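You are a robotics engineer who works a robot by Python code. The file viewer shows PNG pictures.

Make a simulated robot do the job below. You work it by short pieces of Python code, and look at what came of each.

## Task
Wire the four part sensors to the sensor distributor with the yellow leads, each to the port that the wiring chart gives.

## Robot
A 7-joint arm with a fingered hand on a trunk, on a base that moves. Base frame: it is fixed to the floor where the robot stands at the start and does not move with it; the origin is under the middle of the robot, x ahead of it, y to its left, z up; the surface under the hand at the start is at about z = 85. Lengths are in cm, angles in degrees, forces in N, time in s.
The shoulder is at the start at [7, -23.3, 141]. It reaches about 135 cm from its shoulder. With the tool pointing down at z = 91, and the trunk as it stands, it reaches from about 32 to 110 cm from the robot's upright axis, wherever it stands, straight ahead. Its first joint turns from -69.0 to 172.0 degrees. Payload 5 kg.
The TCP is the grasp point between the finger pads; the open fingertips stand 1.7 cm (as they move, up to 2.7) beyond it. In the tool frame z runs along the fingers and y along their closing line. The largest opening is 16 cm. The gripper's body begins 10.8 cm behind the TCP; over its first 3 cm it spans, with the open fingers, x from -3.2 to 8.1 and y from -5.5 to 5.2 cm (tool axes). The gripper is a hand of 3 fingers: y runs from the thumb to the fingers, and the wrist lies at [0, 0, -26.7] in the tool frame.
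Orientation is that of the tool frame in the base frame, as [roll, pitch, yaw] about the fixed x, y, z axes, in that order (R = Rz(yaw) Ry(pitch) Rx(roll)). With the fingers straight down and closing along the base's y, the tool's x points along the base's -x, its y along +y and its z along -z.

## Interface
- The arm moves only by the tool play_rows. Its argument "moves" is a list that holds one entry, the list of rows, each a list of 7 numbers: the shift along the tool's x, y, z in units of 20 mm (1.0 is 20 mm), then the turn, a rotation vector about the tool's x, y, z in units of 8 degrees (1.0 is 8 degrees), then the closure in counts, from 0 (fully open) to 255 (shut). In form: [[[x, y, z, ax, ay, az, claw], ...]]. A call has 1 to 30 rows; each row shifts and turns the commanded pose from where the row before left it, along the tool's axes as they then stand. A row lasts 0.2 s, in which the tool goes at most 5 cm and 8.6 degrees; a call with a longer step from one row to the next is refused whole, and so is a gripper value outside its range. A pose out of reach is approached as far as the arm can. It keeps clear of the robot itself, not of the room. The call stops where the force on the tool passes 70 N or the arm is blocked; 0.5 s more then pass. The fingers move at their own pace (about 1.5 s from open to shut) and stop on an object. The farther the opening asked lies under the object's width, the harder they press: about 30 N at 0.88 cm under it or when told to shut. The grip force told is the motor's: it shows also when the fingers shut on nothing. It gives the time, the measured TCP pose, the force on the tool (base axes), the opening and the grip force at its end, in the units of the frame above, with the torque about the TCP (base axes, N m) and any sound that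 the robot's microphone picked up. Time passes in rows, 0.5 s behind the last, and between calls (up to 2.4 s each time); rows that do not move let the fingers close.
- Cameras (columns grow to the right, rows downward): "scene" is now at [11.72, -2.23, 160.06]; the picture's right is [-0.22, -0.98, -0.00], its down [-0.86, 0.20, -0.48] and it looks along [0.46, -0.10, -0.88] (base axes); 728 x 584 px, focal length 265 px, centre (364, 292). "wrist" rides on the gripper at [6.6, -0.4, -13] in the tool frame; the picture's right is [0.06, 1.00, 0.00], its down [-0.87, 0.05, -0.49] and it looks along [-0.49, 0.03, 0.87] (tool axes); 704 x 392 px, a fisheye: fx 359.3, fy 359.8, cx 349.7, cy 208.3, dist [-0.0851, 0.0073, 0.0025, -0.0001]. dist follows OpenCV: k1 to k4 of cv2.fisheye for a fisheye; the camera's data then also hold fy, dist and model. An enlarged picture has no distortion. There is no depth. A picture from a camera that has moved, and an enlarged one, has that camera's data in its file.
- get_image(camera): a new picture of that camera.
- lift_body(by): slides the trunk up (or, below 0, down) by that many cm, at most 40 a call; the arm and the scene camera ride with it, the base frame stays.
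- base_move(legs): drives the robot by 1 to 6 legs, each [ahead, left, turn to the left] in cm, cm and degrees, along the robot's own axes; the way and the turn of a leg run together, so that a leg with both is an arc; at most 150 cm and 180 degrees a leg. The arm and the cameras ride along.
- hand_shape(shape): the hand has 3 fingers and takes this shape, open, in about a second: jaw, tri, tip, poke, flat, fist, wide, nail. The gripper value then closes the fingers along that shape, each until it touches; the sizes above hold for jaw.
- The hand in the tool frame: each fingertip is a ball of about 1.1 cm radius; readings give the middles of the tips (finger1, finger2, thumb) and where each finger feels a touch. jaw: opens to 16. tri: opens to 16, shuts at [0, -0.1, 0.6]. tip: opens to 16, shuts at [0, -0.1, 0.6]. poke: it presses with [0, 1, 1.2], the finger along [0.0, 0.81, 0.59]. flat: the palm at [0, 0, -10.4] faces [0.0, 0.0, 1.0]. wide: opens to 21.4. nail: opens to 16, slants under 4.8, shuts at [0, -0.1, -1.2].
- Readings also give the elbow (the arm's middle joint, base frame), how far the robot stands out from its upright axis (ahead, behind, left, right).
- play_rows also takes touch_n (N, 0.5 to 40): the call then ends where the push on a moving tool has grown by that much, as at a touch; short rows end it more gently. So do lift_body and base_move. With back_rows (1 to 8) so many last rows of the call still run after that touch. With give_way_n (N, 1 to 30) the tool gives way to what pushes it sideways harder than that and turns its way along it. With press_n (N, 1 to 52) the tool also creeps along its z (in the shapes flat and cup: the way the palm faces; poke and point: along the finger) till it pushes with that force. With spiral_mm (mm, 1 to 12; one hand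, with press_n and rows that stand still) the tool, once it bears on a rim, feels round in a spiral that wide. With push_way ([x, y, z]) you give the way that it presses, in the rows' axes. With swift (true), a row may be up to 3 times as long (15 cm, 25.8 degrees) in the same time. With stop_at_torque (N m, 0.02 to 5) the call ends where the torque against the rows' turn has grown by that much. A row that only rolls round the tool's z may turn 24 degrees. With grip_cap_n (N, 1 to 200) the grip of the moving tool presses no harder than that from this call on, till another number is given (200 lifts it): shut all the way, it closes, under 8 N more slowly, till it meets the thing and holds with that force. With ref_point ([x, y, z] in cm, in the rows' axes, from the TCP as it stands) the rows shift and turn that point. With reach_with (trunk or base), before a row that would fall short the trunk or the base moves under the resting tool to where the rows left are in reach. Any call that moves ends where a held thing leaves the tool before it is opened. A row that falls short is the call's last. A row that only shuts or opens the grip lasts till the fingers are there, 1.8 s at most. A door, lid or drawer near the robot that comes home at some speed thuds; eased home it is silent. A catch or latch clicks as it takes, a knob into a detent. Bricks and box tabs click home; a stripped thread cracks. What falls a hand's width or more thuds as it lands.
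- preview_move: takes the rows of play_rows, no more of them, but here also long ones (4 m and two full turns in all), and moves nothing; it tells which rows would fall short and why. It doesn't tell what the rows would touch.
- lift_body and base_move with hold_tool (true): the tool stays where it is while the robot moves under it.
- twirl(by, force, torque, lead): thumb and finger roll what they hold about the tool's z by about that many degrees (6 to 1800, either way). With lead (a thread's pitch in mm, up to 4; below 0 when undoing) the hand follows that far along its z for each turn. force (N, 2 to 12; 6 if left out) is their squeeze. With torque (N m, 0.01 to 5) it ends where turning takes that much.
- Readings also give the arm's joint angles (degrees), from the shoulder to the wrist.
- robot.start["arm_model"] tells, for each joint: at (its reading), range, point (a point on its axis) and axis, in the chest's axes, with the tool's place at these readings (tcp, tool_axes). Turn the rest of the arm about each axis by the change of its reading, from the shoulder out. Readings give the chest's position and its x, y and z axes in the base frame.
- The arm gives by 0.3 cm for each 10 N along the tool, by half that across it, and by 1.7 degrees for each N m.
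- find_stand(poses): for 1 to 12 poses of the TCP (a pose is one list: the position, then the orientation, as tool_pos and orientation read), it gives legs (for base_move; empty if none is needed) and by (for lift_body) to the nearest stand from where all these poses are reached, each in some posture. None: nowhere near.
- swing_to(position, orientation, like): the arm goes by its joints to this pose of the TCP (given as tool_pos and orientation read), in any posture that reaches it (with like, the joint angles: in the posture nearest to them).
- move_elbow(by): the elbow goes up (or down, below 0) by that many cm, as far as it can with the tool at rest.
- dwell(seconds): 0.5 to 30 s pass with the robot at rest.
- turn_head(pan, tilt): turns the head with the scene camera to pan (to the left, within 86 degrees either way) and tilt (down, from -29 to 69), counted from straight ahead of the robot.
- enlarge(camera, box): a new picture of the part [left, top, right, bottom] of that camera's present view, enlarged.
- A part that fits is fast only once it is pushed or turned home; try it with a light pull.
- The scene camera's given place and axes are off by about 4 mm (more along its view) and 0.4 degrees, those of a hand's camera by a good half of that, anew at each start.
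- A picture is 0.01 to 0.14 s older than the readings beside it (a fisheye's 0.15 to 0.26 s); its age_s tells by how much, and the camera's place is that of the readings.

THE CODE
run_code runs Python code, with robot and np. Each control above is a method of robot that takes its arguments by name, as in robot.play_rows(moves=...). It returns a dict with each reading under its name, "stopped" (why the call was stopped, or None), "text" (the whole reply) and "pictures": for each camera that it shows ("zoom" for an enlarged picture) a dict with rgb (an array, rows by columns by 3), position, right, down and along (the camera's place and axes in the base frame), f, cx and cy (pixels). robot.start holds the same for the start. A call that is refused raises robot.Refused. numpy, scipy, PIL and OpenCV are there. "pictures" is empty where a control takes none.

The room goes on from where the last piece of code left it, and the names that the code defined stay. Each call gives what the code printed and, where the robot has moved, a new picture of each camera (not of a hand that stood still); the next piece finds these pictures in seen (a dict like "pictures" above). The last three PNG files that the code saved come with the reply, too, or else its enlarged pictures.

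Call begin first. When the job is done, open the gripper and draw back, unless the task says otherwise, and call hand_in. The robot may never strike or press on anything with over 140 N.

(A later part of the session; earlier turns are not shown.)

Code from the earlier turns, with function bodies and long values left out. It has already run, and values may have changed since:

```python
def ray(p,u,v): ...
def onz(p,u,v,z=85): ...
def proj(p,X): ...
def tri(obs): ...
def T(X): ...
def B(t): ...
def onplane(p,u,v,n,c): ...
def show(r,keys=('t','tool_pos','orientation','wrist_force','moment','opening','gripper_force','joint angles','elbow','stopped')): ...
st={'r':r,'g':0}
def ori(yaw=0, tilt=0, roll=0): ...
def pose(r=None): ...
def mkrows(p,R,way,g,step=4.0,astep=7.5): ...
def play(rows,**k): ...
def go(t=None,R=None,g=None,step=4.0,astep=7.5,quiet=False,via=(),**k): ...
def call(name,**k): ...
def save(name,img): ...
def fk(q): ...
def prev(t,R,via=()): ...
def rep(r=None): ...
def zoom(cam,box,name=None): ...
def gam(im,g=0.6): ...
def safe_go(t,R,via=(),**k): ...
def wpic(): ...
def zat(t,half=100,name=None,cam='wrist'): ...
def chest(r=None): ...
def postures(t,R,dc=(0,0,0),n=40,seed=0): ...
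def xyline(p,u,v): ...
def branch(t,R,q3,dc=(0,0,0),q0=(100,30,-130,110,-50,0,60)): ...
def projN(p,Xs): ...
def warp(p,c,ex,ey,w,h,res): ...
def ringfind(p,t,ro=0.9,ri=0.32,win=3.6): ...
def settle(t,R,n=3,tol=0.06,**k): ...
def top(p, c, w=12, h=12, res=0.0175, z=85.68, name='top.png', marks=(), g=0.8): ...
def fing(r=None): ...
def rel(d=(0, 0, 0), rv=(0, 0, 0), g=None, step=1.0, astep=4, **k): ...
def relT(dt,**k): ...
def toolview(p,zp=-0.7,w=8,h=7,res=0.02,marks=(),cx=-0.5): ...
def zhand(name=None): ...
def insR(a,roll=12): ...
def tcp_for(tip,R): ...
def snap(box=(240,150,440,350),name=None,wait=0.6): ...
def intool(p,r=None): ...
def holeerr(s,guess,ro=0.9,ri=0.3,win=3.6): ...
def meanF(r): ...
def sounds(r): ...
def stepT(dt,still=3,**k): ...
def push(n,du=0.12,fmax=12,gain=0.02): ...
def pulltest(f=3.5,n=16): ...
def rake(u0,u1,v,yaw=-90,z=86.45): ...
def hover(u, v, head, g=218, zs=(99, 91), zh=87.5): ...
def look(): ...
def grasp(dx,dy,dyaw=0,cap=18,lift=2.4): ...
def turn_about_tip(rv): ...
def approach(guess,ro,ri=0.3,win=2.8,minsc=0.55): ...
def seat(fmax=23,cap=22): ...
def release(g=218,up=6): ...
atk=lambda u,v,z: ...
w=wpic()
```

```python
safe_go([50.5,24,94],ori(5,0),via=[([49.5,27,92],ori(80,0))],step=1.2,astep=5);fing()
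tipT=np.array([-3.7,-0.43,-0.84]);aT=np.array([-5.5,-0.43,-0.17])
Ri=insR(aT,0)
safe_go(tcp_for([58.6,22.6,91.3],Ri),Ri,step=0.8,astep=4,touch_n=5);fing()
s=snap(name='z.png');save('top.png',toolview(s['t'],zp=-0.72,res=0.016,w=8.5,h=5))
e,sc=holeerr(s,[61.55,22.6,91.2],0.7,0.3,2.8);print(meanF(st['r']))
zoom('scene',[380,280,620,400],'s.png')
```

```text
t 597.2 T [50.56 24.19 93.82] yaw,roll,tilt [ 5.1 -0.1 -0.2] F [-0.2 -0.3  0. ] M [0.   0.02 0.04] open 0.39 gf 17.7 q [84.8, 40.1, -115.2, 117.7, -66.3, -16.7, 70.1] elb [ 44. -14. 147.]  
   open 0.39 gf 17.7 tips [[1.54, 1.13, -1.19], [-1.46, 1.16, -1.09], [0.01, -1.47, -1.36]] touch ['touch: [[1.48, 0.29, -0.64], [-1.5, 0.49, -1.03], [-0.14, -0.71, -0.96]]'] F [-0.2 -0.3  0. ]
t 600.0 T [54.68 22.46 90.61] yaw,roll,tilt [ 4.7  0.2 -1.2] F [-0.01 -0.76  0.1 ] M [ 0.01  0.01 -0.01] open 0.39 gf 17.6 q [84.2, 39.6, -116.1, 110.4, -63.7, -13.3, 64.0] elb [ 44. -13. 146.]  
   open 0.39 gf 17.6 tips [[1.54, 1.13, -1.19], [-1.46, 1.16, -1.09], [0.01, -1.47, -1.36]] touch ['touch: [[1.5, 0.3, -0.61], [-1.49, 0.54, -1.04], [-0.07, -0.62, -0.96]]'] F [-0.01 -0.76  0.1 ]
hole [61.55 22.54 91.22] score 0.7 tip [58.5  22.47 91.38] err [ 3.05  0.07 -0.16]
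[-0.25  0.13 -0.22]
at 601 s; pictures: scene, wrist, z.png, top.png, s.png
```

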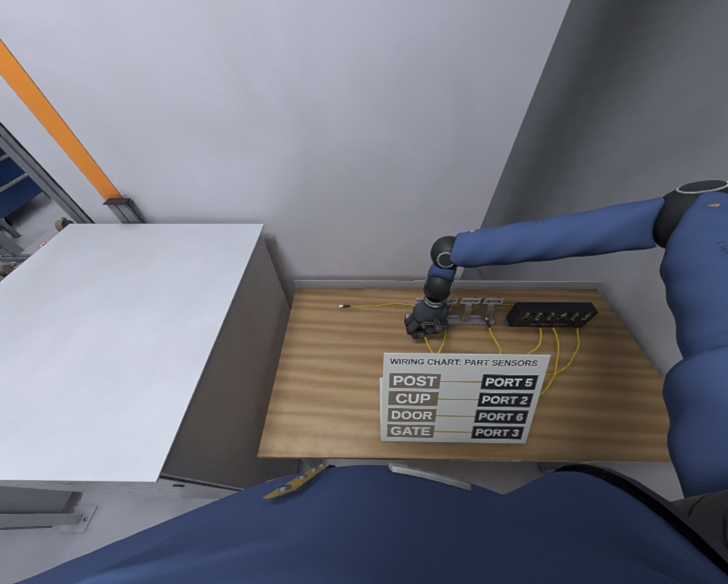

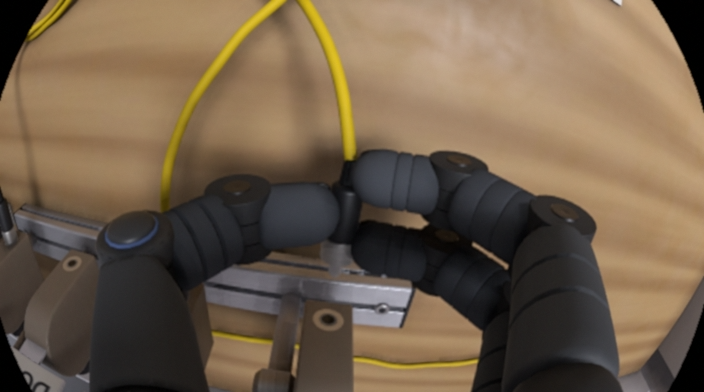

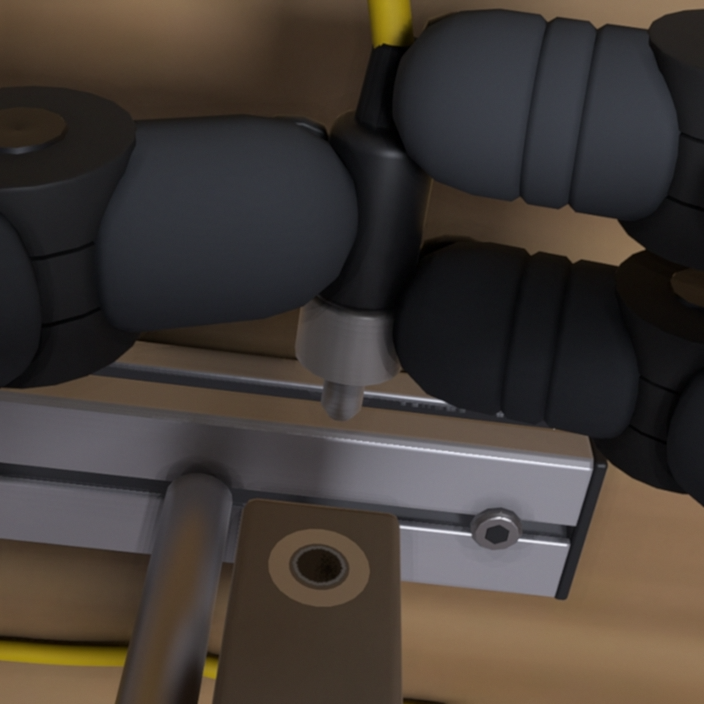

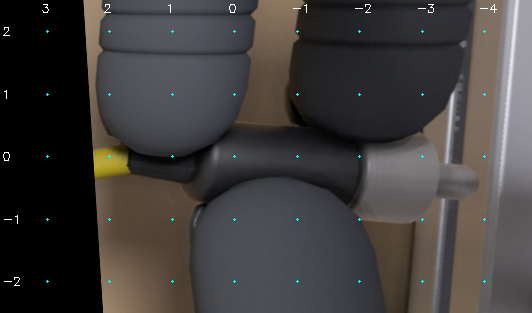

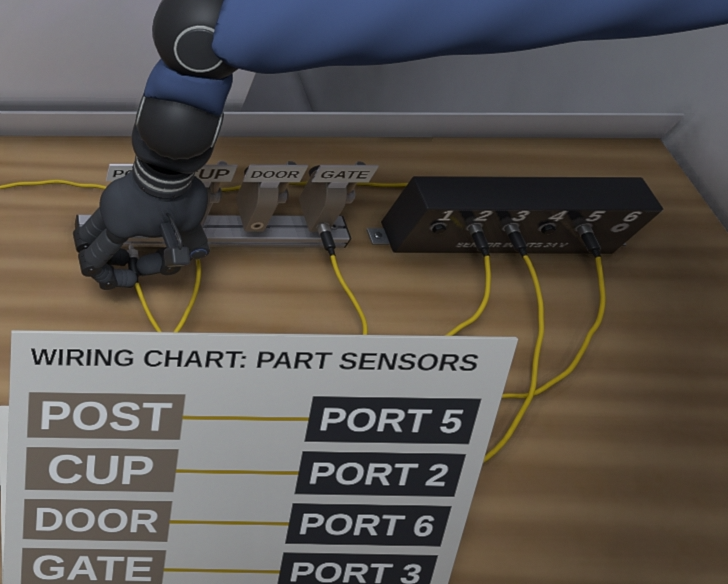

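```python
tipT=np.array([-3.7,-0.4,-0.87])
turn_about_tip([0,1.0,0])
s=approach([61.55,22.55,91.2],0.7)
```

```text
hole [61.55 22.53 91.2 ] score 0.69 tip [58.55 22.47 91.49] err [ 3.    0.06 -0.29]
hole [61.55 22.57 91.14] score 0.69 tip [60.19 22.54 91.14] err [1.36 0.03 0.  ]
t 607.6 T [58.07 22.68 90.3 ] yaw,roll,tilt [ 4.7 -0.1 -2.6] F [-0.35  0.07  0.7 ] M [-0.02 -0.05  0.05] open 0.37 gf 17.9 q [84.1, 37.9, -115.2, 105.1, -64.6, -9.8, 61.2] elb [ 45. -12. 146.] STOP stopped in row 12: the force on the tool changed by as much as was asked; the commanded pose now lies on the row's line, as far along as the tool got
   open 0.37 gf 17.9 tips [[1.54, 1.13, -1.19], [-1.49, 1.32, -1.03], [0.01, -1.47, -1.36]] touch ['touch: [[1.47, 0.26, -0.53], [-1.49, 0.49, -0.98], [-0.11, -0.64, -0.97]]'] F [-0.35  0.07  0.7 ]
tip [61.83 22.5  91.09] tip px [341.56 416.5 ]
at 608 s; pictures: scene, wrist, z0.png, z.png
```

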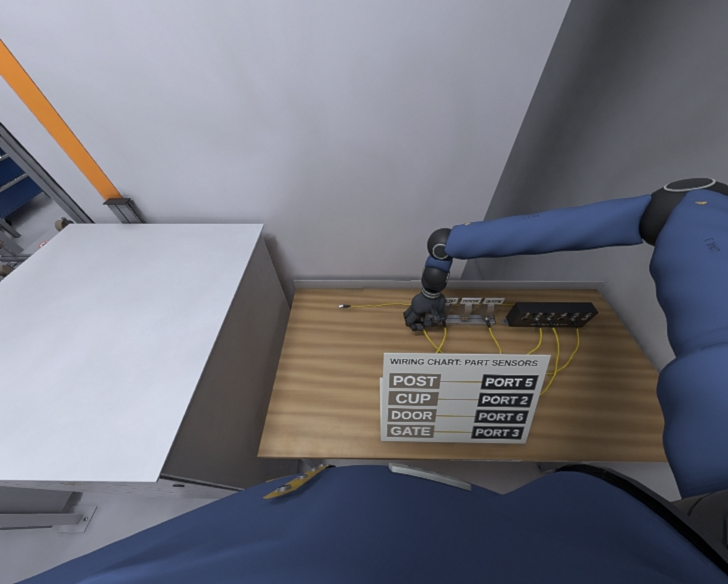

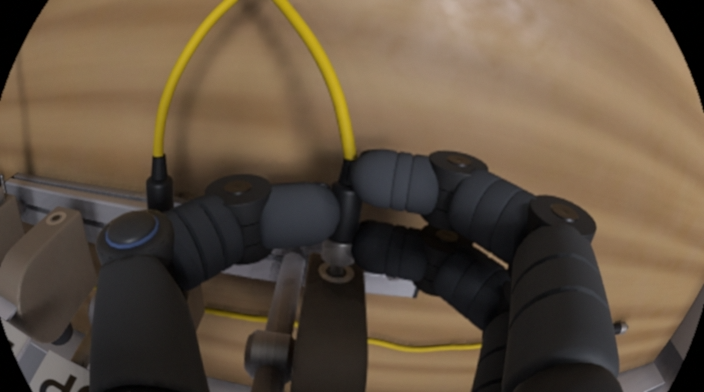

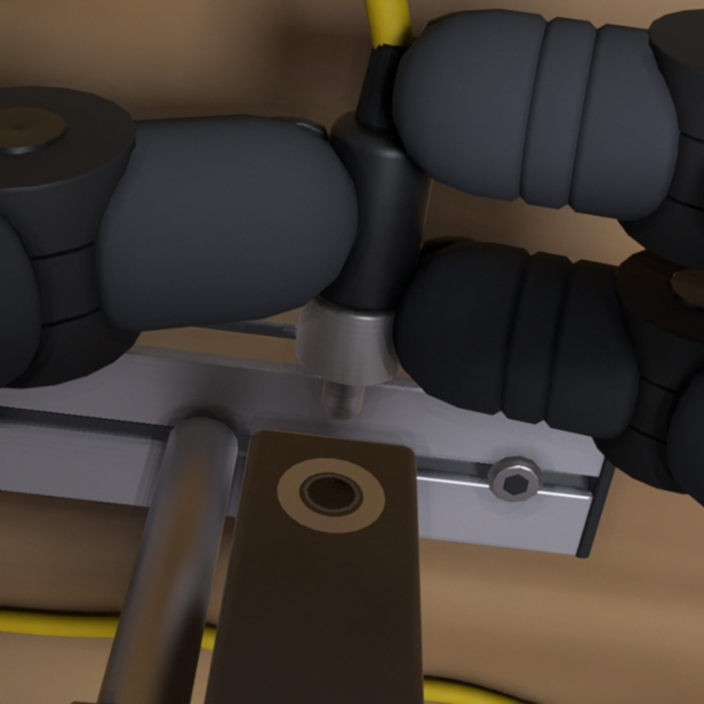

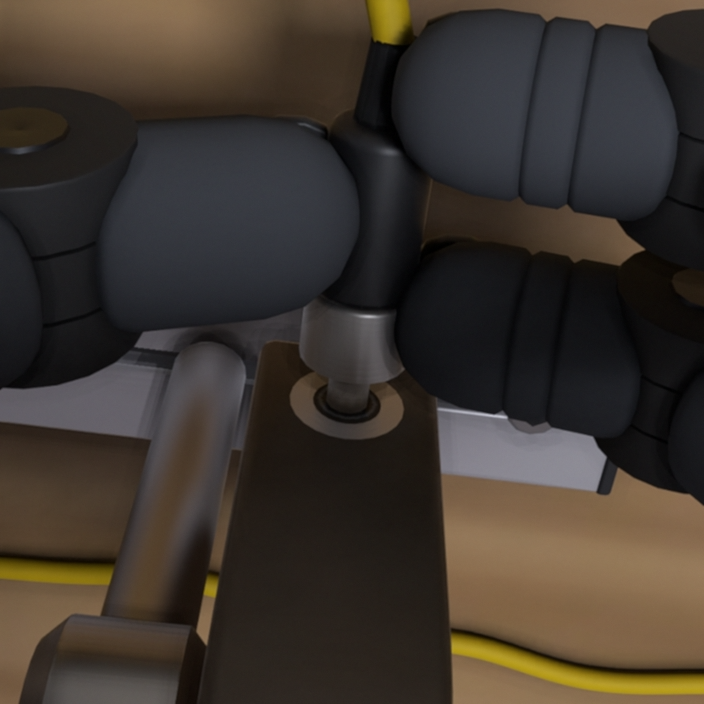

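```python
ok=seat()
```

```text
0.13 T [58.13 22.66 90.32] F [-3.66  0.6  -0.61] open 0.31 touch [[1.36, 0.3, -0.49], [-1.42, 0.53, -1.06], [-0.12, -0.55, -0.92]] [] 
0.26 T [58.21 22.6  90.54] F [-5.29 -0.66  0.09] open 0.25 touch [[1.42, 0.32, -0.4], [-1.52, 0.5, -0.98], [-0.08, -0.65, -0.79]] [] 
0.39 T [58.24 22.58 90.54] F [-5.44  0.39 -0.11] open 0.24 touch [[1.35, 0.2, -0.42], [-1.56, 0.48, -1.03], [-0.11, -0.59, -0.8]] [] 
0.52 T [58.3  22.58 90.54] F [-8.63  0.84 -0.06] open 0.24 touch [[1.36, 0.32, -0.48], [-1.55, 0.44, -1.02], [-0.07, -0.58, -0.74]] [] 
0.65 T [58.22 22.68 90.32] F [-10.57  -0.25   0.65] open 0.22 touch [[1.35, 0.24, -0.44], [-1.45, 0.52, -1.04], [-0.08, -0.53, -0.82]] [] 
0.78 T [58.24 22.66 90.31] F [-11.41   0.22   0.7 ] open 0.22 touch [[1.44, 0.24, -0.33], [-1.56, 0.44, -1.05], [-0.14, -0.56, -0.77]] [] 
0.91 T [58.34 22.63 90.48] F [-16.12  -0.98   2.6 ] open 0.22 touch [[1.37, 0.26, -0.38], [-1.49, 0.47, -1.01], [-0.14, -0.57, -0.72]] [] 
1.04 T [58.57 22.67 90.39] F [-15.11   0.33   2.48] open 0.22 touch [[1.39, 0.26, -0.42], [-1.44, 0.5, -0.98], [-0.17, -0.63, -0.78]] [] 
1.17 T [58.68 22.62 90.55] F [-12.62   0.65   0.74] open 0.19 touch [[1.28, 0.27, -0.41], [-1.57, 0.52, -0.86], [-0.15, -0.59, -0.76]] ['heard: snap'] 
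0.12 T [58.69 22.61 90.59] F [-15.37   0.82  -0.65] open 0.18 touch [[1.28, 0.33, -0.37], [-1.56, 0.5, -0.85], [-0.03, -0.6, -0.83]] [] 
0.24 T [58.71 22.65 90.56] F [-19.19  -1.84   2.2 ] open 0.18 touch [[1.28, 0.27, -0.37], [-1.62, 0.49, -1.01], [-0.17, -0.63, -0.84]] [] 
True [62.63 22.45 91.15]
at 621 s; pictures: scene, wrist, z.png
```

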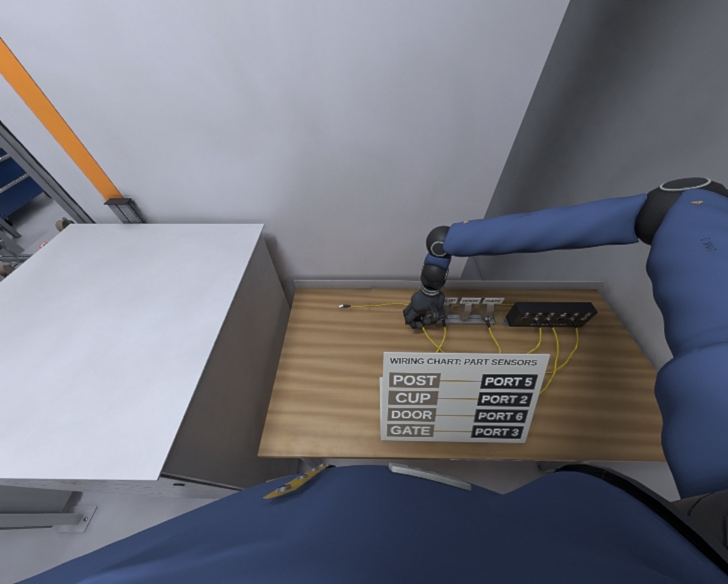

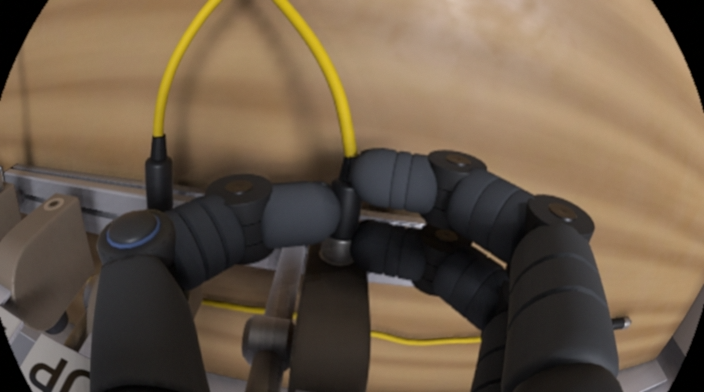

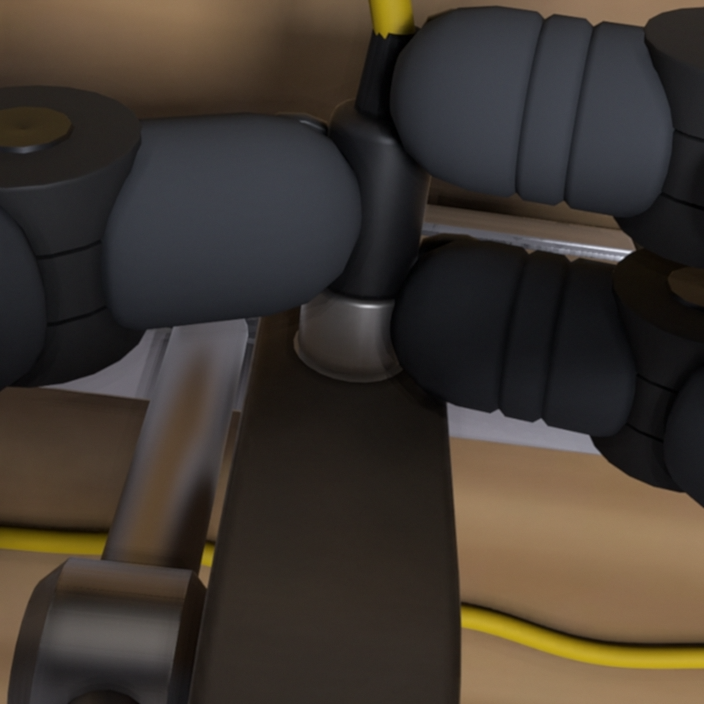

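```python
F=pulltest(2.8)
release(g=220)
s=snap(name='z.png',box=(200,60,480,340))
safe_go([62,48,106],ori(92,0),via=[([54,26,104],ori(10,0))],g=218)
safe_go([69,50,103],ori(92,0),step=1.5,touch_n=5)
call('dwell',seconds=0.5);w=wpic();top(w,[72,50],30,24,0.035)
```

```text
pull [58.7  22.68 90.6 ] [-11.69  -2.23   0.5 ] []
  pull [58.66 22.74 90.53] [-1.42 -2.25  0.03] []
  pull [58.66 22.75 90.53] [-0.05 -2.88 -0.47] []
  pull [58.64 22.77 90.53] [ 2.3  -3.14  0.72] []
  pull [58.75 22.74 90.62] [ 4.6  -2.65 -1.  ] []
[-2.33 -1.19 -1.48]
   open 2.21 gf 0.1 tips [[1.51, 2.24, -1.24], [-1.51, 2.01, -1.18], [0.06, -2.25, -1.28]] touch [] F [ 0.45 -0.57  0.7 ]
t 632.6 T [57.71 22.68 96.64] yaw,roll,tilt [ 4.7 -0.1 -2.7] F [ 0.19 -0.46  0.2 ] M [-0.01 -0.01 -0.03] open 2.21 gf 0.1 q [87.6, 39.5, -112.7, 109.3, -69.0, -7.5, 64.0] elb [ 44. -13. 149.]  
t 637.1 T [ 62.14  48.31 106.07] yaw,roll,tilt [91.7 -0.1 -0. ] F [ 0.19 -0.46  0.8 ] M [-0.04 -0.01  0.  ] open 2.28 gf 0.1 q [96.6, 14.3, -112.3, 101.4, -68.7, 2.0, -5.2] elb [ 54.  10. 158.]  
t 641.4 T [ 68.79  49.73 102.86] yaw,roll,tilt [92.2  0.1 -0. ] F [0.42 0.28 0.2 ] M [-0.01  0.01  0.  ] open 2.28 gf 0.0 q [94.1, 10.8, -113.6, 89.1, -67.3, 4.2, -13.7] elb [ 55.  13. 155.]
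at 642 s; pictures: scene, wrist, z.png, top.png
```

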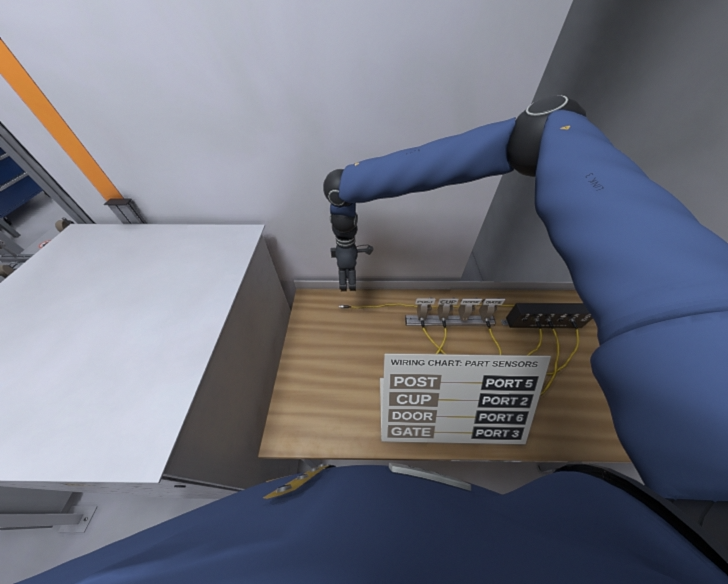

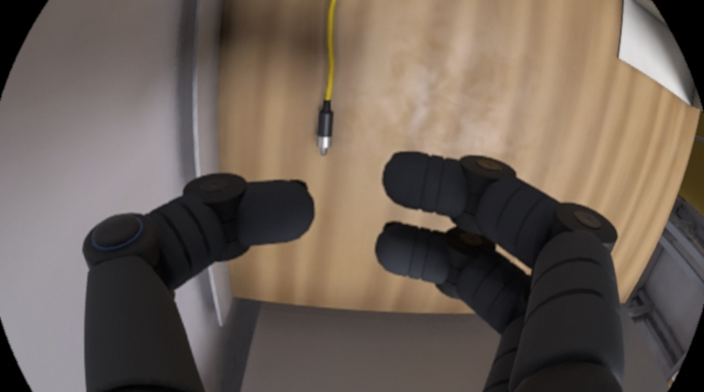

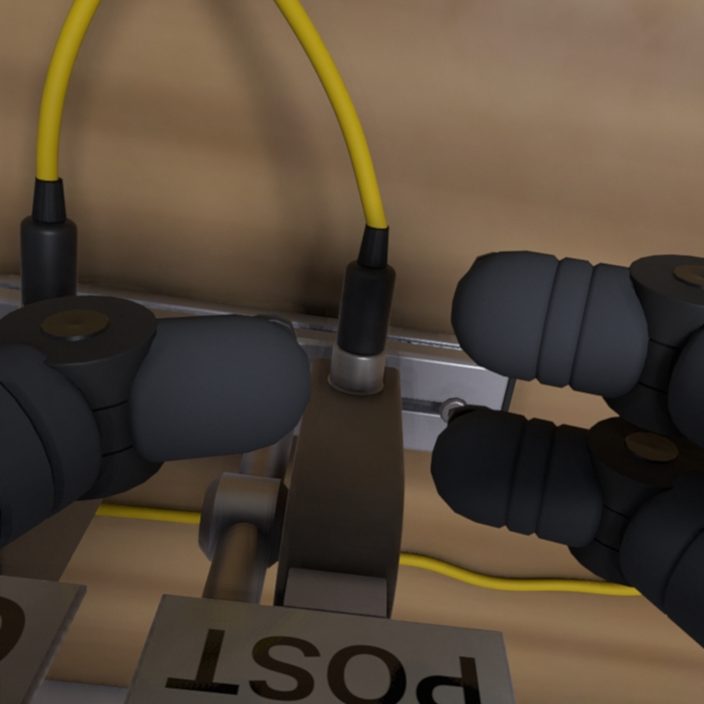

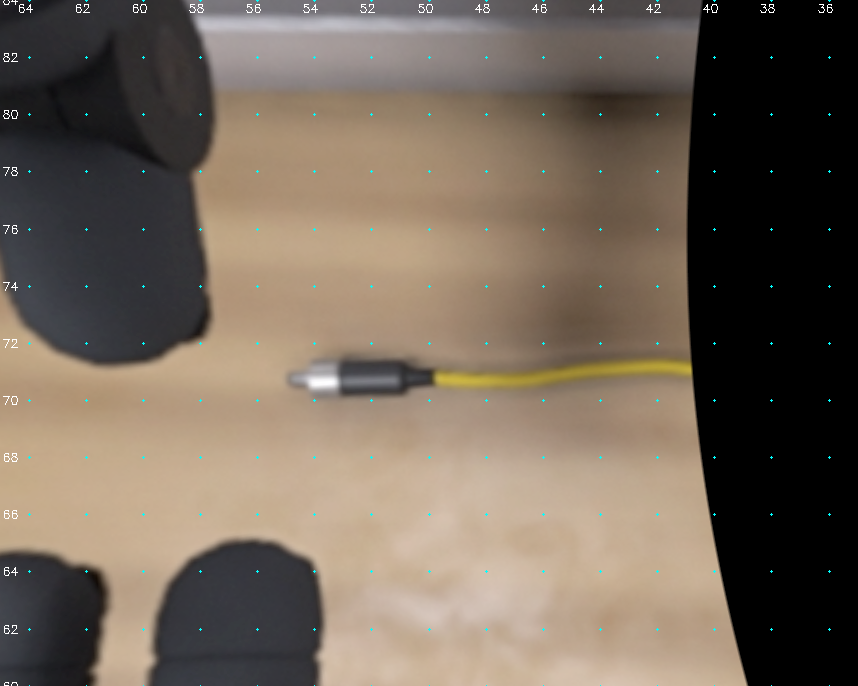

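```python
for t,R in [([70,62,100],ori(90,10)),([69,64,130],ori(90,30)),([68,62,155],ori(80,40)),([58,58,160],ori(60,40)),([55,35,138],ori(30,25))]:
    q,e,cst=branch(t,R,-125,q0=(100,10,-125,90,-50,0,0));print(t,q.round(0),e.round(0),round(cst,3))
prev([55,35,138],ori(30,25),via=[([70,62,100],ori(90,10)),([69,64,130],ori(90,30)),([68,62,155],ori(80,40)),([58,58,160],ori(60,40))])
s=hover(70.7,54.05,90.5)
```

```text
[70, 62, 100] [  97.    1. -125.   83.  -46.   12.   -5.] [ 56.  22. 158.] 0.0
[69, 64, 130] [ 120.   12. -125.   99.  -25.   24.    8.] [ 49.  11. 179.] 0.0
[68, 62, 155] [ 138.   19. -125.  102.  -16.   31.   27.] [ 37.   5. 192.] 0.0
[58, 58, 160] [ 153.   23. -125.  119.  -21.   19.   52.] [ 26.   1. 199.] 0.0
[55, 35, 138] [ 140.   36. -125.  136.  -50.    3.   67.] [ 32. -10. 188.] 0.0
every row is in reach
fingertips at the last pose, as now bent (base frame): [[61.9, 13.3, 138.3], [64.6, 13.6, 139.6], [63.8, 8.9, 139.0]]
t 642.8 T [70.44 51.29 98.83] yaw,roll,tilt [93.7  0.  -0. ] F [-0.16  0.91  0.3 ] M [-0.01 -0.03  0.  ] open 2.28 gf 0.2 q [92.7, 8.1, -115.8, 84.6, -64.8, 4.6, -16.6] elb [ 55.  15. 153.]  
   open 2.28 gf 0.0 tips [[1.51, 2.24, -1.24], [-1.55, 2.23, -1.26], [-0.04, -2.38, -1.31]] touch [] F [-0.36  0.61  1.3 ]
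t 646.9 T [70.76 50.92 91.15] yaw,roll,tilt [93.1 -0.1 -0. ] F [-0.38  0.39 -0.1 ] M [ 0.01  0.01 -0.01] open 2.28 gf 0.1 q [87.2, 6.9, -117.9, 79.5, -61.6, 1.9, -19.2] elb [ 55.  17. 147.]  
t 648.7 T [70.5  51.27 87.54] yaw,roll,tilt [93.7  0.   0.2] F [-0.02  0.32 -0.2 ] M [0.03 0.01 0.01] open 2.28 gf 0.0 q [84.7, 5.6, -119.4, 76.6, -59.5, 1.3, -20.8] elb [ 55.  18. 145.]
at 649 s; pictures: scene, wrist, top.png
```

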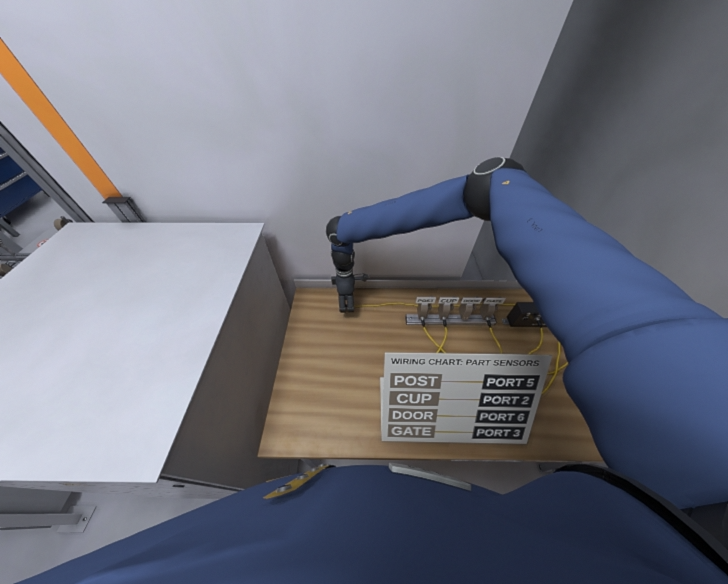

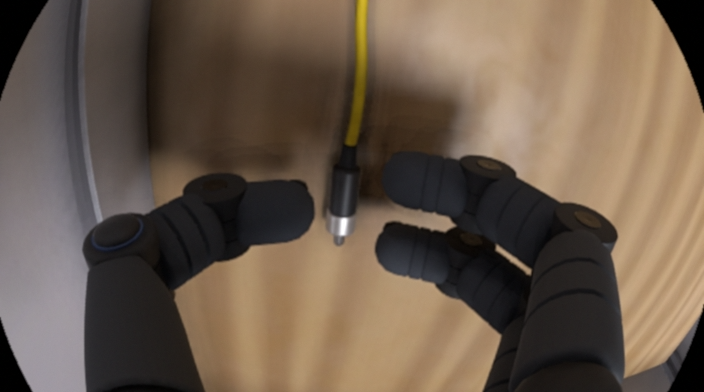

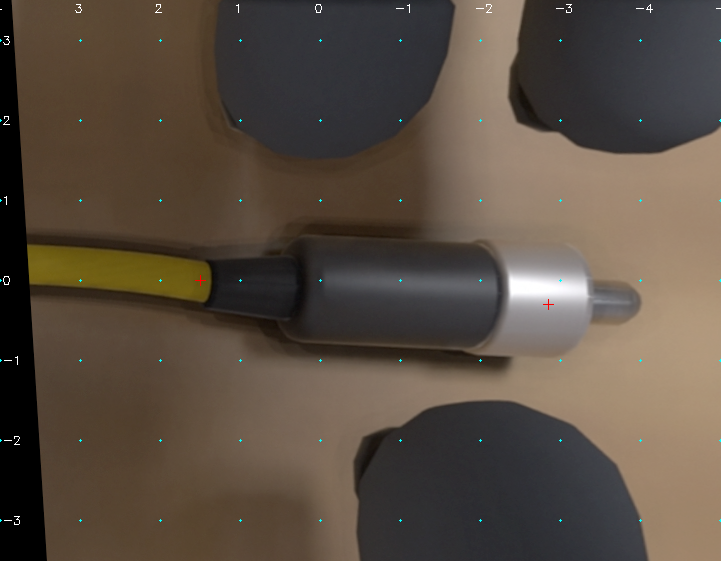

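```python
s=grasp(-0.27,-0.02)
```

```text
t 652.6 T [70.6  51.69 84.83] yaw,roll,tilt [93.7  0.1  0.1] F [-0.21 -1.06  1.  ] M [ 0.03 -0.02  0.  ] open 2.33 gf 0.0 q [82.7, 4.6, -120.0, 74.0, -58.5, 0.8, -21.9] elb [ 55.  18. 143.] STOP stopped in row 6: the force on the tool changed by as much as was asked; the commanded pose now lies on the row's line, as far along as the tool got
   open 2.33 gf 0.0 tips [[1.51, 2.24, -1.24], [-1.55, 2.23, -1.26], [0.01, -2.29, -1.39]] touch ['touch: [-, -, [0.08, -2.32, -0.28]]'] F [-0.21 -1.06  1.  ]
   open 0.84 gf 5.4 tips [[1.54, 1.27, -1.19], [-1.51, 1.27, -1.2], [0.04, -1.69, -1.39]] touch ['touch: [[1.48, 0.51, -0.9], [-1.51, 0.75, -0.71], [-0.08, -0.95, -0.71]]'] F [ 0.56 -0.31  3.3 ]
t 656.0 T [70.57 51.66 87.23] yaw,roll,tilt [93.8  0.   0.2] F [-0.65 -0.27 -0.1 ] M [-0.02 -0.02 -0.03] open 0.83 gf 4.9 q [84.2, 5.3, -119.0, 76.0, -59.7, 0.9, -21.1] elb [ 55.  18. 145.]  
   open 0.83 gf 4.9 tips [[1.54, 1.27, -1.19], [-1.51, 1.27, -1.2], [0.04, -1.69, -1.39]] touch ['touch: [[1.42, 0.37, -0.91], [-1.43, 0.39, -1.03], [-0.1, -0.78, -1.03]]'] F [-0.65 -0.27 -0.1 ]
   open 0.39 gf 18.4 tips [[1.57, 1.17, -1.22], [-1.46, 1.16, -1.07], [0.04, -1.59, -1.33]] touch ['touch: [[1.51, 0.38, -0.72], [-1.45, 0.44, -1.01], [-0.18, -0.73, -0.95]]'] F [ 0.15  0.17 -0.2 ]
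at 659 s; pictures: scene, wrist, top.png
```

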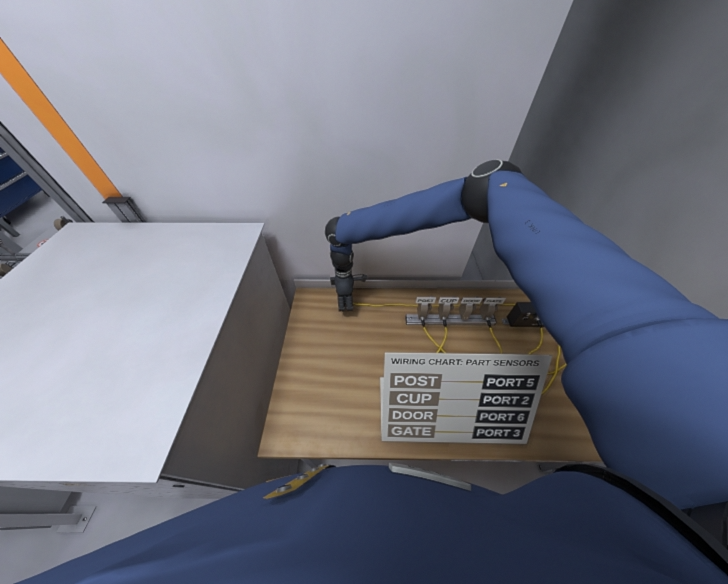

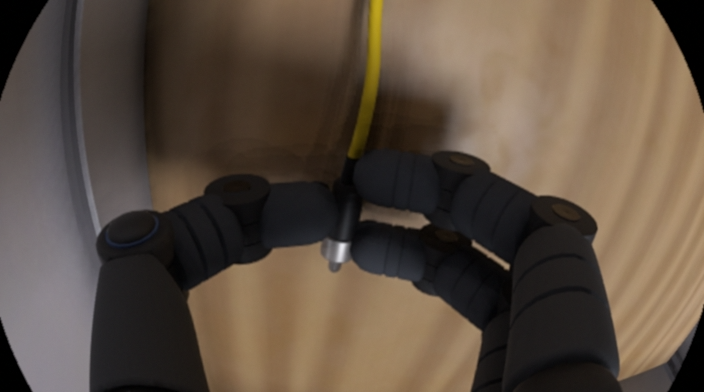

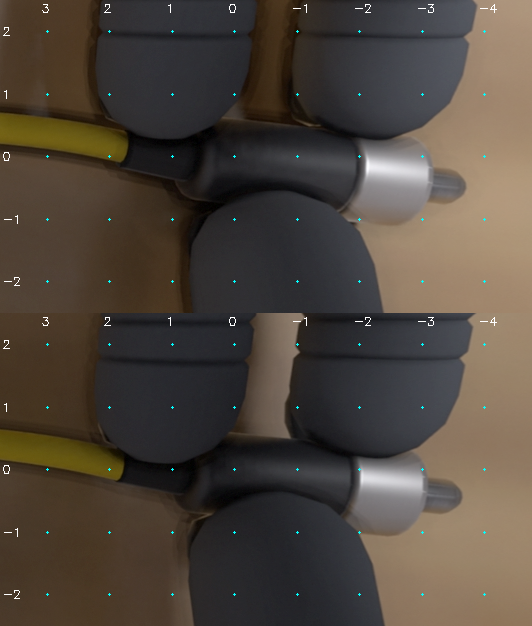

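```python
safe_go([70,63,100],ori(92,10),step=1.5,astep=4);fing()
safe_go([70,64,128],ori(90,30),step=1.5,astep=4);fing()
zoom('scene',[290,150,560,370],'s0.png')
safe_go([69,63,145],ori(85,38),step=1.2,astep=4);fing()
zoom('scene',[290,150,560,370],'s1.png')
```

```text
t 664.1 T [69.93 62.93 99.9 ] yaw,roll,tilt [92.12  0.1   9.9 ] F [ 0.21 -0.24 -0.1 ] M [ 0.02 -0.02 -0.05] open 0.38 gf 17.7 q [88.5, 4.2, -109.7, 79.7, -60.7, 4.5, -15.3] elb [ 55.  19. 150.]  
   open 0.38 gf 17.7 tips [[1.49, 1.12, -1.19], [-1.51, 1.28, -1.26], [0.04, -1.59, -1.33]] touch ['touch: [[1.45, 0.42, -0.78], [-1.42, 0.39, -1.07], [-0.13, -0.71, -0.91]]'] F [ 0.21 -0.24 -0.1 ]
t 668.4 T [ 70.21  64.24 128.08] yaw,roll,tilt [89.95  0.43 30.  ] F [-0.3 -1.1 -1.2] M [-0.03 -0.01  0.04] open 0.31 gf 12.3 q [97.8, 17.3, -93.2, 93.0, -59.1, 13.5, -8.7] elb [ 53.   7. 160.]  
   open 0.31 gf 12.3 tips [[1.49, 1.12, -1.19], [-1.44, 1.18, -1.06], [0.04, -1.59, -1.33]] touch ['touch: [[1.54, 0.43, -0.44], [-1.54, 0.33, -0.75], [-0.12, -0.67, -0.9]]'] F [-0.3 -1.1 -1.2]
t 672.5 T [ 68.98  62.74 144.81] yaw,roll,tilt [84.94 -0.08 38.2 ] F [-0.24 -0.21 -1.1 ] M [-0.03 -0.01  0.  ] open 0.27 gf 12.3 q [103.9, 22.8, -84.3, 98.2, -59.8, 17.0, 0.8] elb [ 51.   1. 166.]  
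   open 0.27 gf 12.3 tips [[1.49, 1.12, -1.19], [-1.44, 1.18, -1.06], [0.04, -1.59, -1.33]] touch ['touch: [[1.55, 0.37, -0.43], [-1.54, 0.38, -0.87], [-0.08, -0.79, -0.8]]'] F [-0.24 -0.21 -1.1 ]
at 673 s; pictures: scene, wrist, s0.png, s1.png
```

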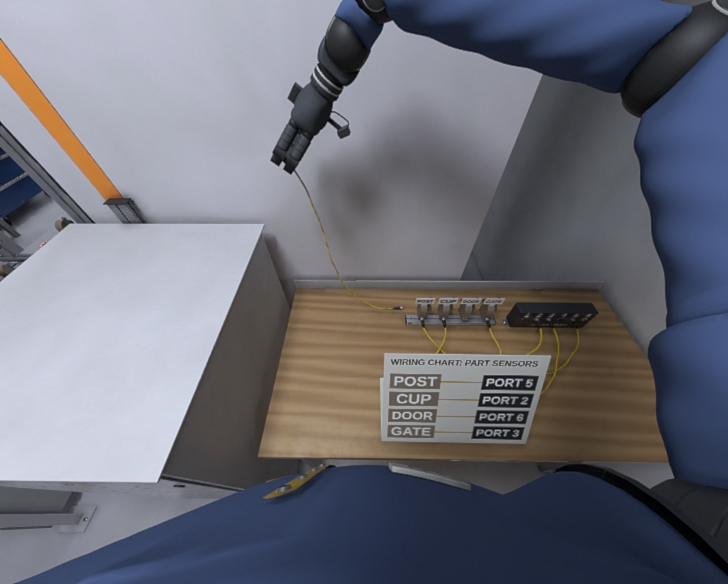

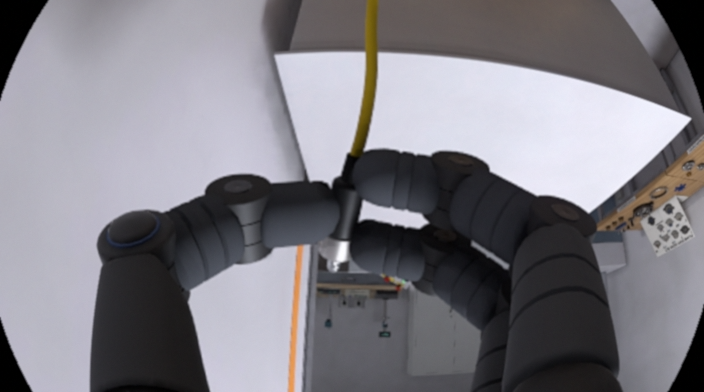

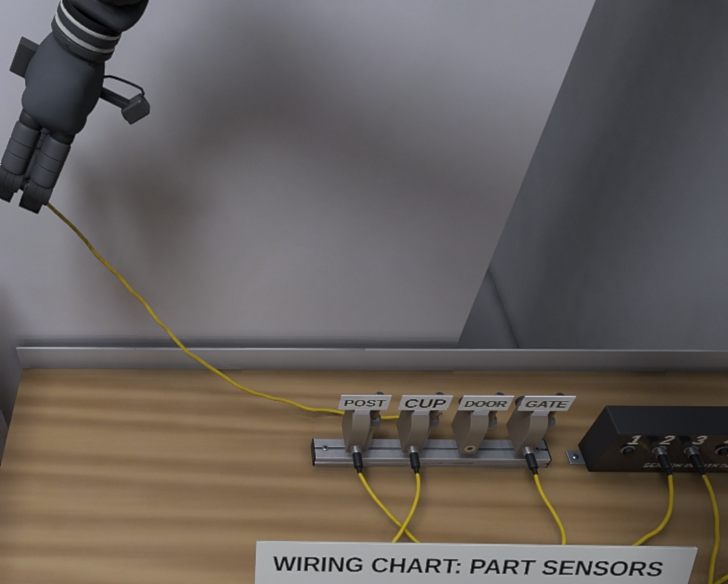

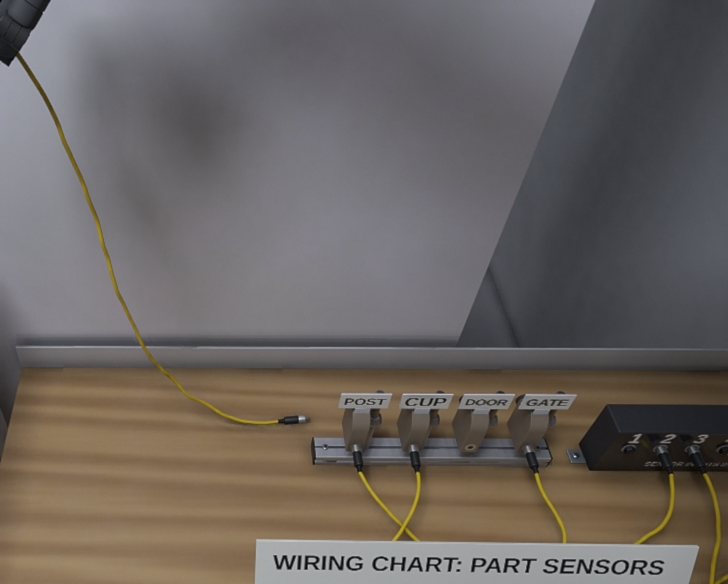

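```python
safe_go([62,62,159],ori(75,50),step=1.2,astep=4);fing()
z=zoom('scene',[250,150,520,370],'s0.png')
safe_go([54,58,161],ori(60,50),step=1.0,astep=4);fing()
call('dwell',seconds=1)
z=zoom('scene',[290,250,440,370],'s1.png');top(z,[60,48],44,36,0.06)
```

```text
t 677.9 T [ 61.83  62.26 159.05] yaw,roll,tilt [75.09 -0.26 50.  ] F [-0.83 -0.34 -0.7 ] M [0.01 0.   0.  ] open 0.27 gf 12.6 q [107.5, 28.8, -74.5, 111.1, -56.7, 9.9, 20.8] elb [ 48.  -4. 169.]  
   open 0.27 gf 12.6 tips [[1.49, 1.12, -1.19], [-1.44, 1.18, -1.06], [0.04, -1.59, -1.33]] touch ['touch: [[1.69, 0.44, -0.35], [-1.52, 0.4, -0.79], [-0.22, -0.72, -0.81]]'] F [-0.83 -0.34 -0.7 ]
t 680.9 T [ 54.02  58.04 161.11] yaw,roll,tilt [59.92 -0.32 49.8 ] F [-0.31 -0.56 -0.9 ] M [ 0.01  0.01 -0.03] open 0.26 gf 12.5 q [113.8, 31.4, -71.8, 125.2, -64.4, 0.7, 45.7] elb [ 44.  -6. 174.]  
   open 0.26 gf 12.5 tips [[1.49, 1.12, -1.19], [-1.44, 1.18, -1.06], [0.04, -1.59, -1.33]] touch ['touch: [[1.66, 0.37, -0.4], [-1.51, 0.39, -0.87], [-0.24, -0.53, -0.85]]'] F [-0.31 -0.56 -0.9 ]
at 682 s; pictures: scene, wrist, s0.png, s1.png, top.png
```

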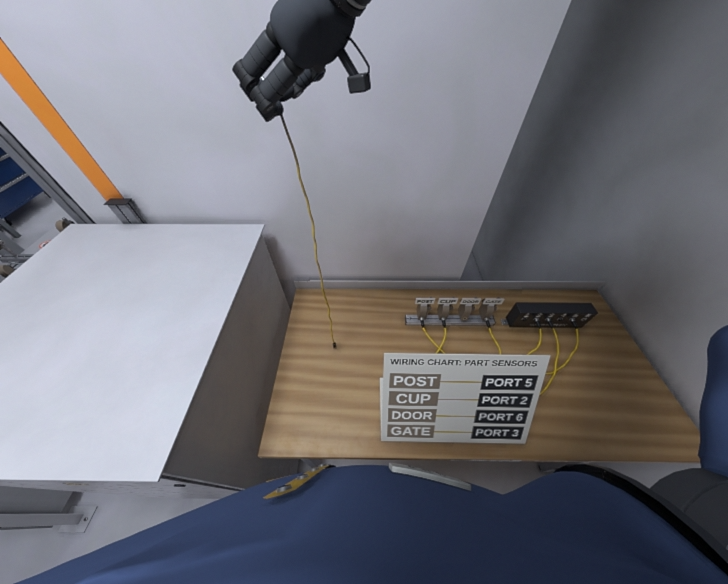

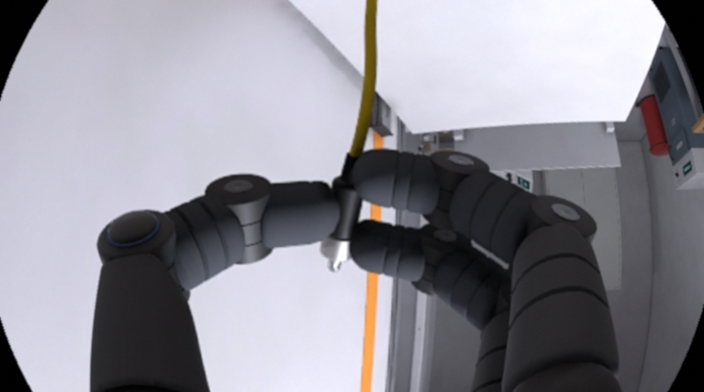

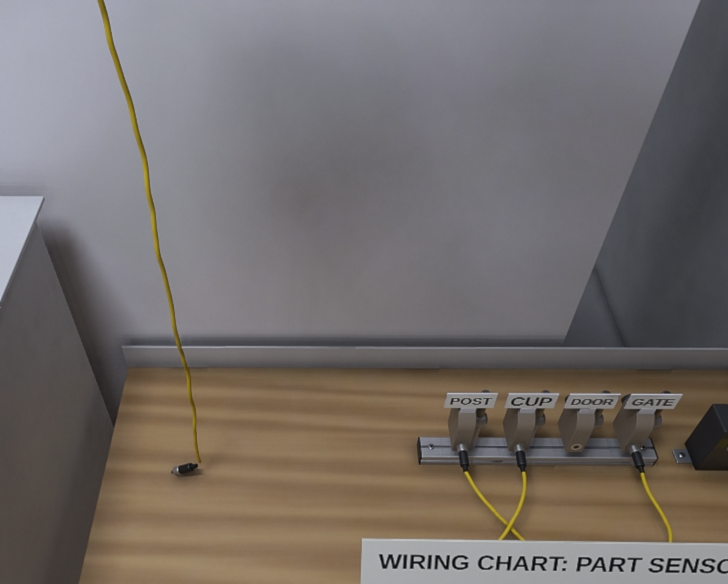

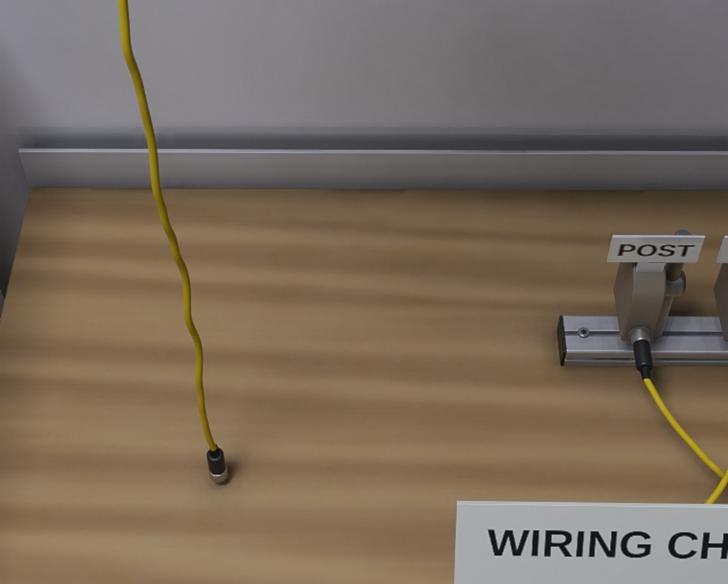

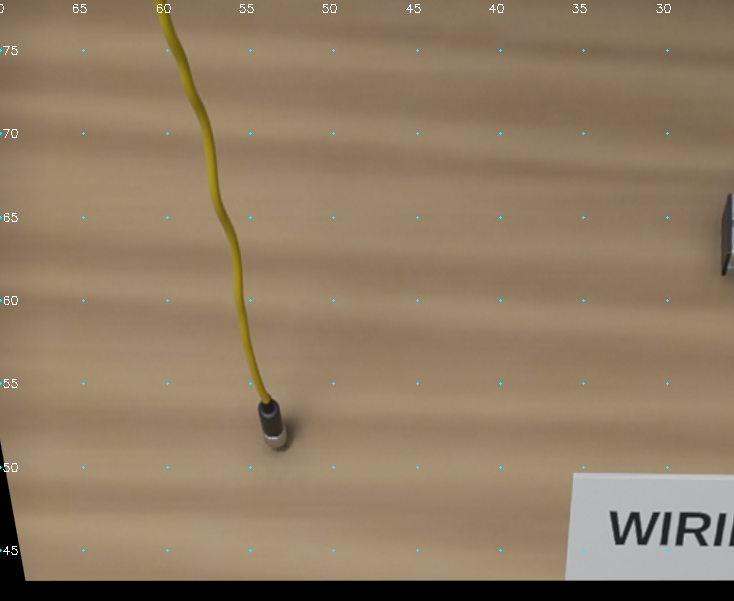

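```python
safe_go([57,42,157],ori(45,45),step=1.2,astep=4);fing()
safe_go([56,22,146],ori(25,35),step=1.5,astep=4);fing()
zoom('scene',[290,230,540,400],'s0.png')
safe_go([55,2,125],ori(8,15),step=1.5,astep=4);fing()
safe_go([53,0,108],ori(4,0),step=1.5,astep=4);fing()
z=zoom('scene',[290,230,540,400],'s1.png')
```

```text
t 686.9 T [ 57.02  42.02 157.07] yaw,roll,tilt [45.05  0.35 44.9 ] F [ 0.22  0.52 -0.7 ] M [-0.02  0.02 -0.01] open 0.26 gf 12.6 q [114.4, 44.0, -73.2, 130.9, -72.2, 2.2, 51.2] elb [ 38. -17. 172.]  
   open 0.26 gf 12.6 tips [[1.49, 1.12, -1.19], [-1.44, 1.18, -1.06], [0.04, -1.59, -1.33]] touch ['touch: [[1.65, 0.41, -0.35], [-1.48, 0.37, -0.79], [-0.13, -0.62, -0.77]]'] F [ 0.22  0.52 -0.7 ]
t 690.7 T [ 55.93  21.97 146.15] yaw,roll,tilt [25.16  0.08 35.2 ] F [ 0.3 -0.2 -0.4] M [ 0.05 -0.05 -0.01] open 0.19 gf 16.4 q [126.2, 59.6, -95.9, 138.2, -73.2, 1.8, 57.7] elb [ 25. -27. 171.]  
   open 0.19 gf 16.4 tips [[1.53, 1.07, -1.11], [-1.44, 1.18, -1.06], [0.04, -1.59, -1.33]] touch ['touch: [[1.61, 0.29, -0.35], [-1.51, 0.42, -0.81], [-0.24, -0.63, -0.61]]'] F [ 0.3 -0.2 -0.4]
t 695.3 T [ 54.86   1.89 124.74] yaw,roll,tilt [ 7.47 -0.1  15.3 ] F [0.74 0.3  0.  ] M [ 0.05 -0.01 -0.02] open 0.19 gf 16.6 q [117.6, 70.9, -112.8, 129.5, -77.5, -3.0, 50.0] elb [ 19. -32. 161.]  
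   open 0.19 gf 16.6 tips [[1.53, 1.07, -1.11], [-1.44, 1.18, -1.06], [0.04, -1.59, -1.33]] touch ['touch: [[1.68, 0.26, -0.29], [-1.57, 0.4, -0.84], [-0.32, -0.63, -0.6]]'] F [0.74 0.3  0.  ]
t 698.1 T [ 52.71  -0.   108.36] yaw,roll,tilt [ 4.  -0.1 -0.4] F [ 0.19 -0.46 -0.5 ] M [-0.02  0.    0.  ] open 0.19 gf 17.2 q [104.5, 64.7, -120.3, 119.0, -72.4, -2.9, 48.3] elb [ 26. -29. 158.]  
   open 0.19 gf 17.2 tips [[1.53, 1.07, -1.11], [-1.44, 1.18, -1.06], [0.04, -1.59, -1.33]] touch ['touch: [[1.64, 0.3, -0.3], [-1.52, 0.37, -0.82], [-0.37, -0.64, -0.59]]'] F [ 0.19 -0.46 -0.5 ]
at 698 s; pictures: scene, wrist, s0.png, s1.png
```

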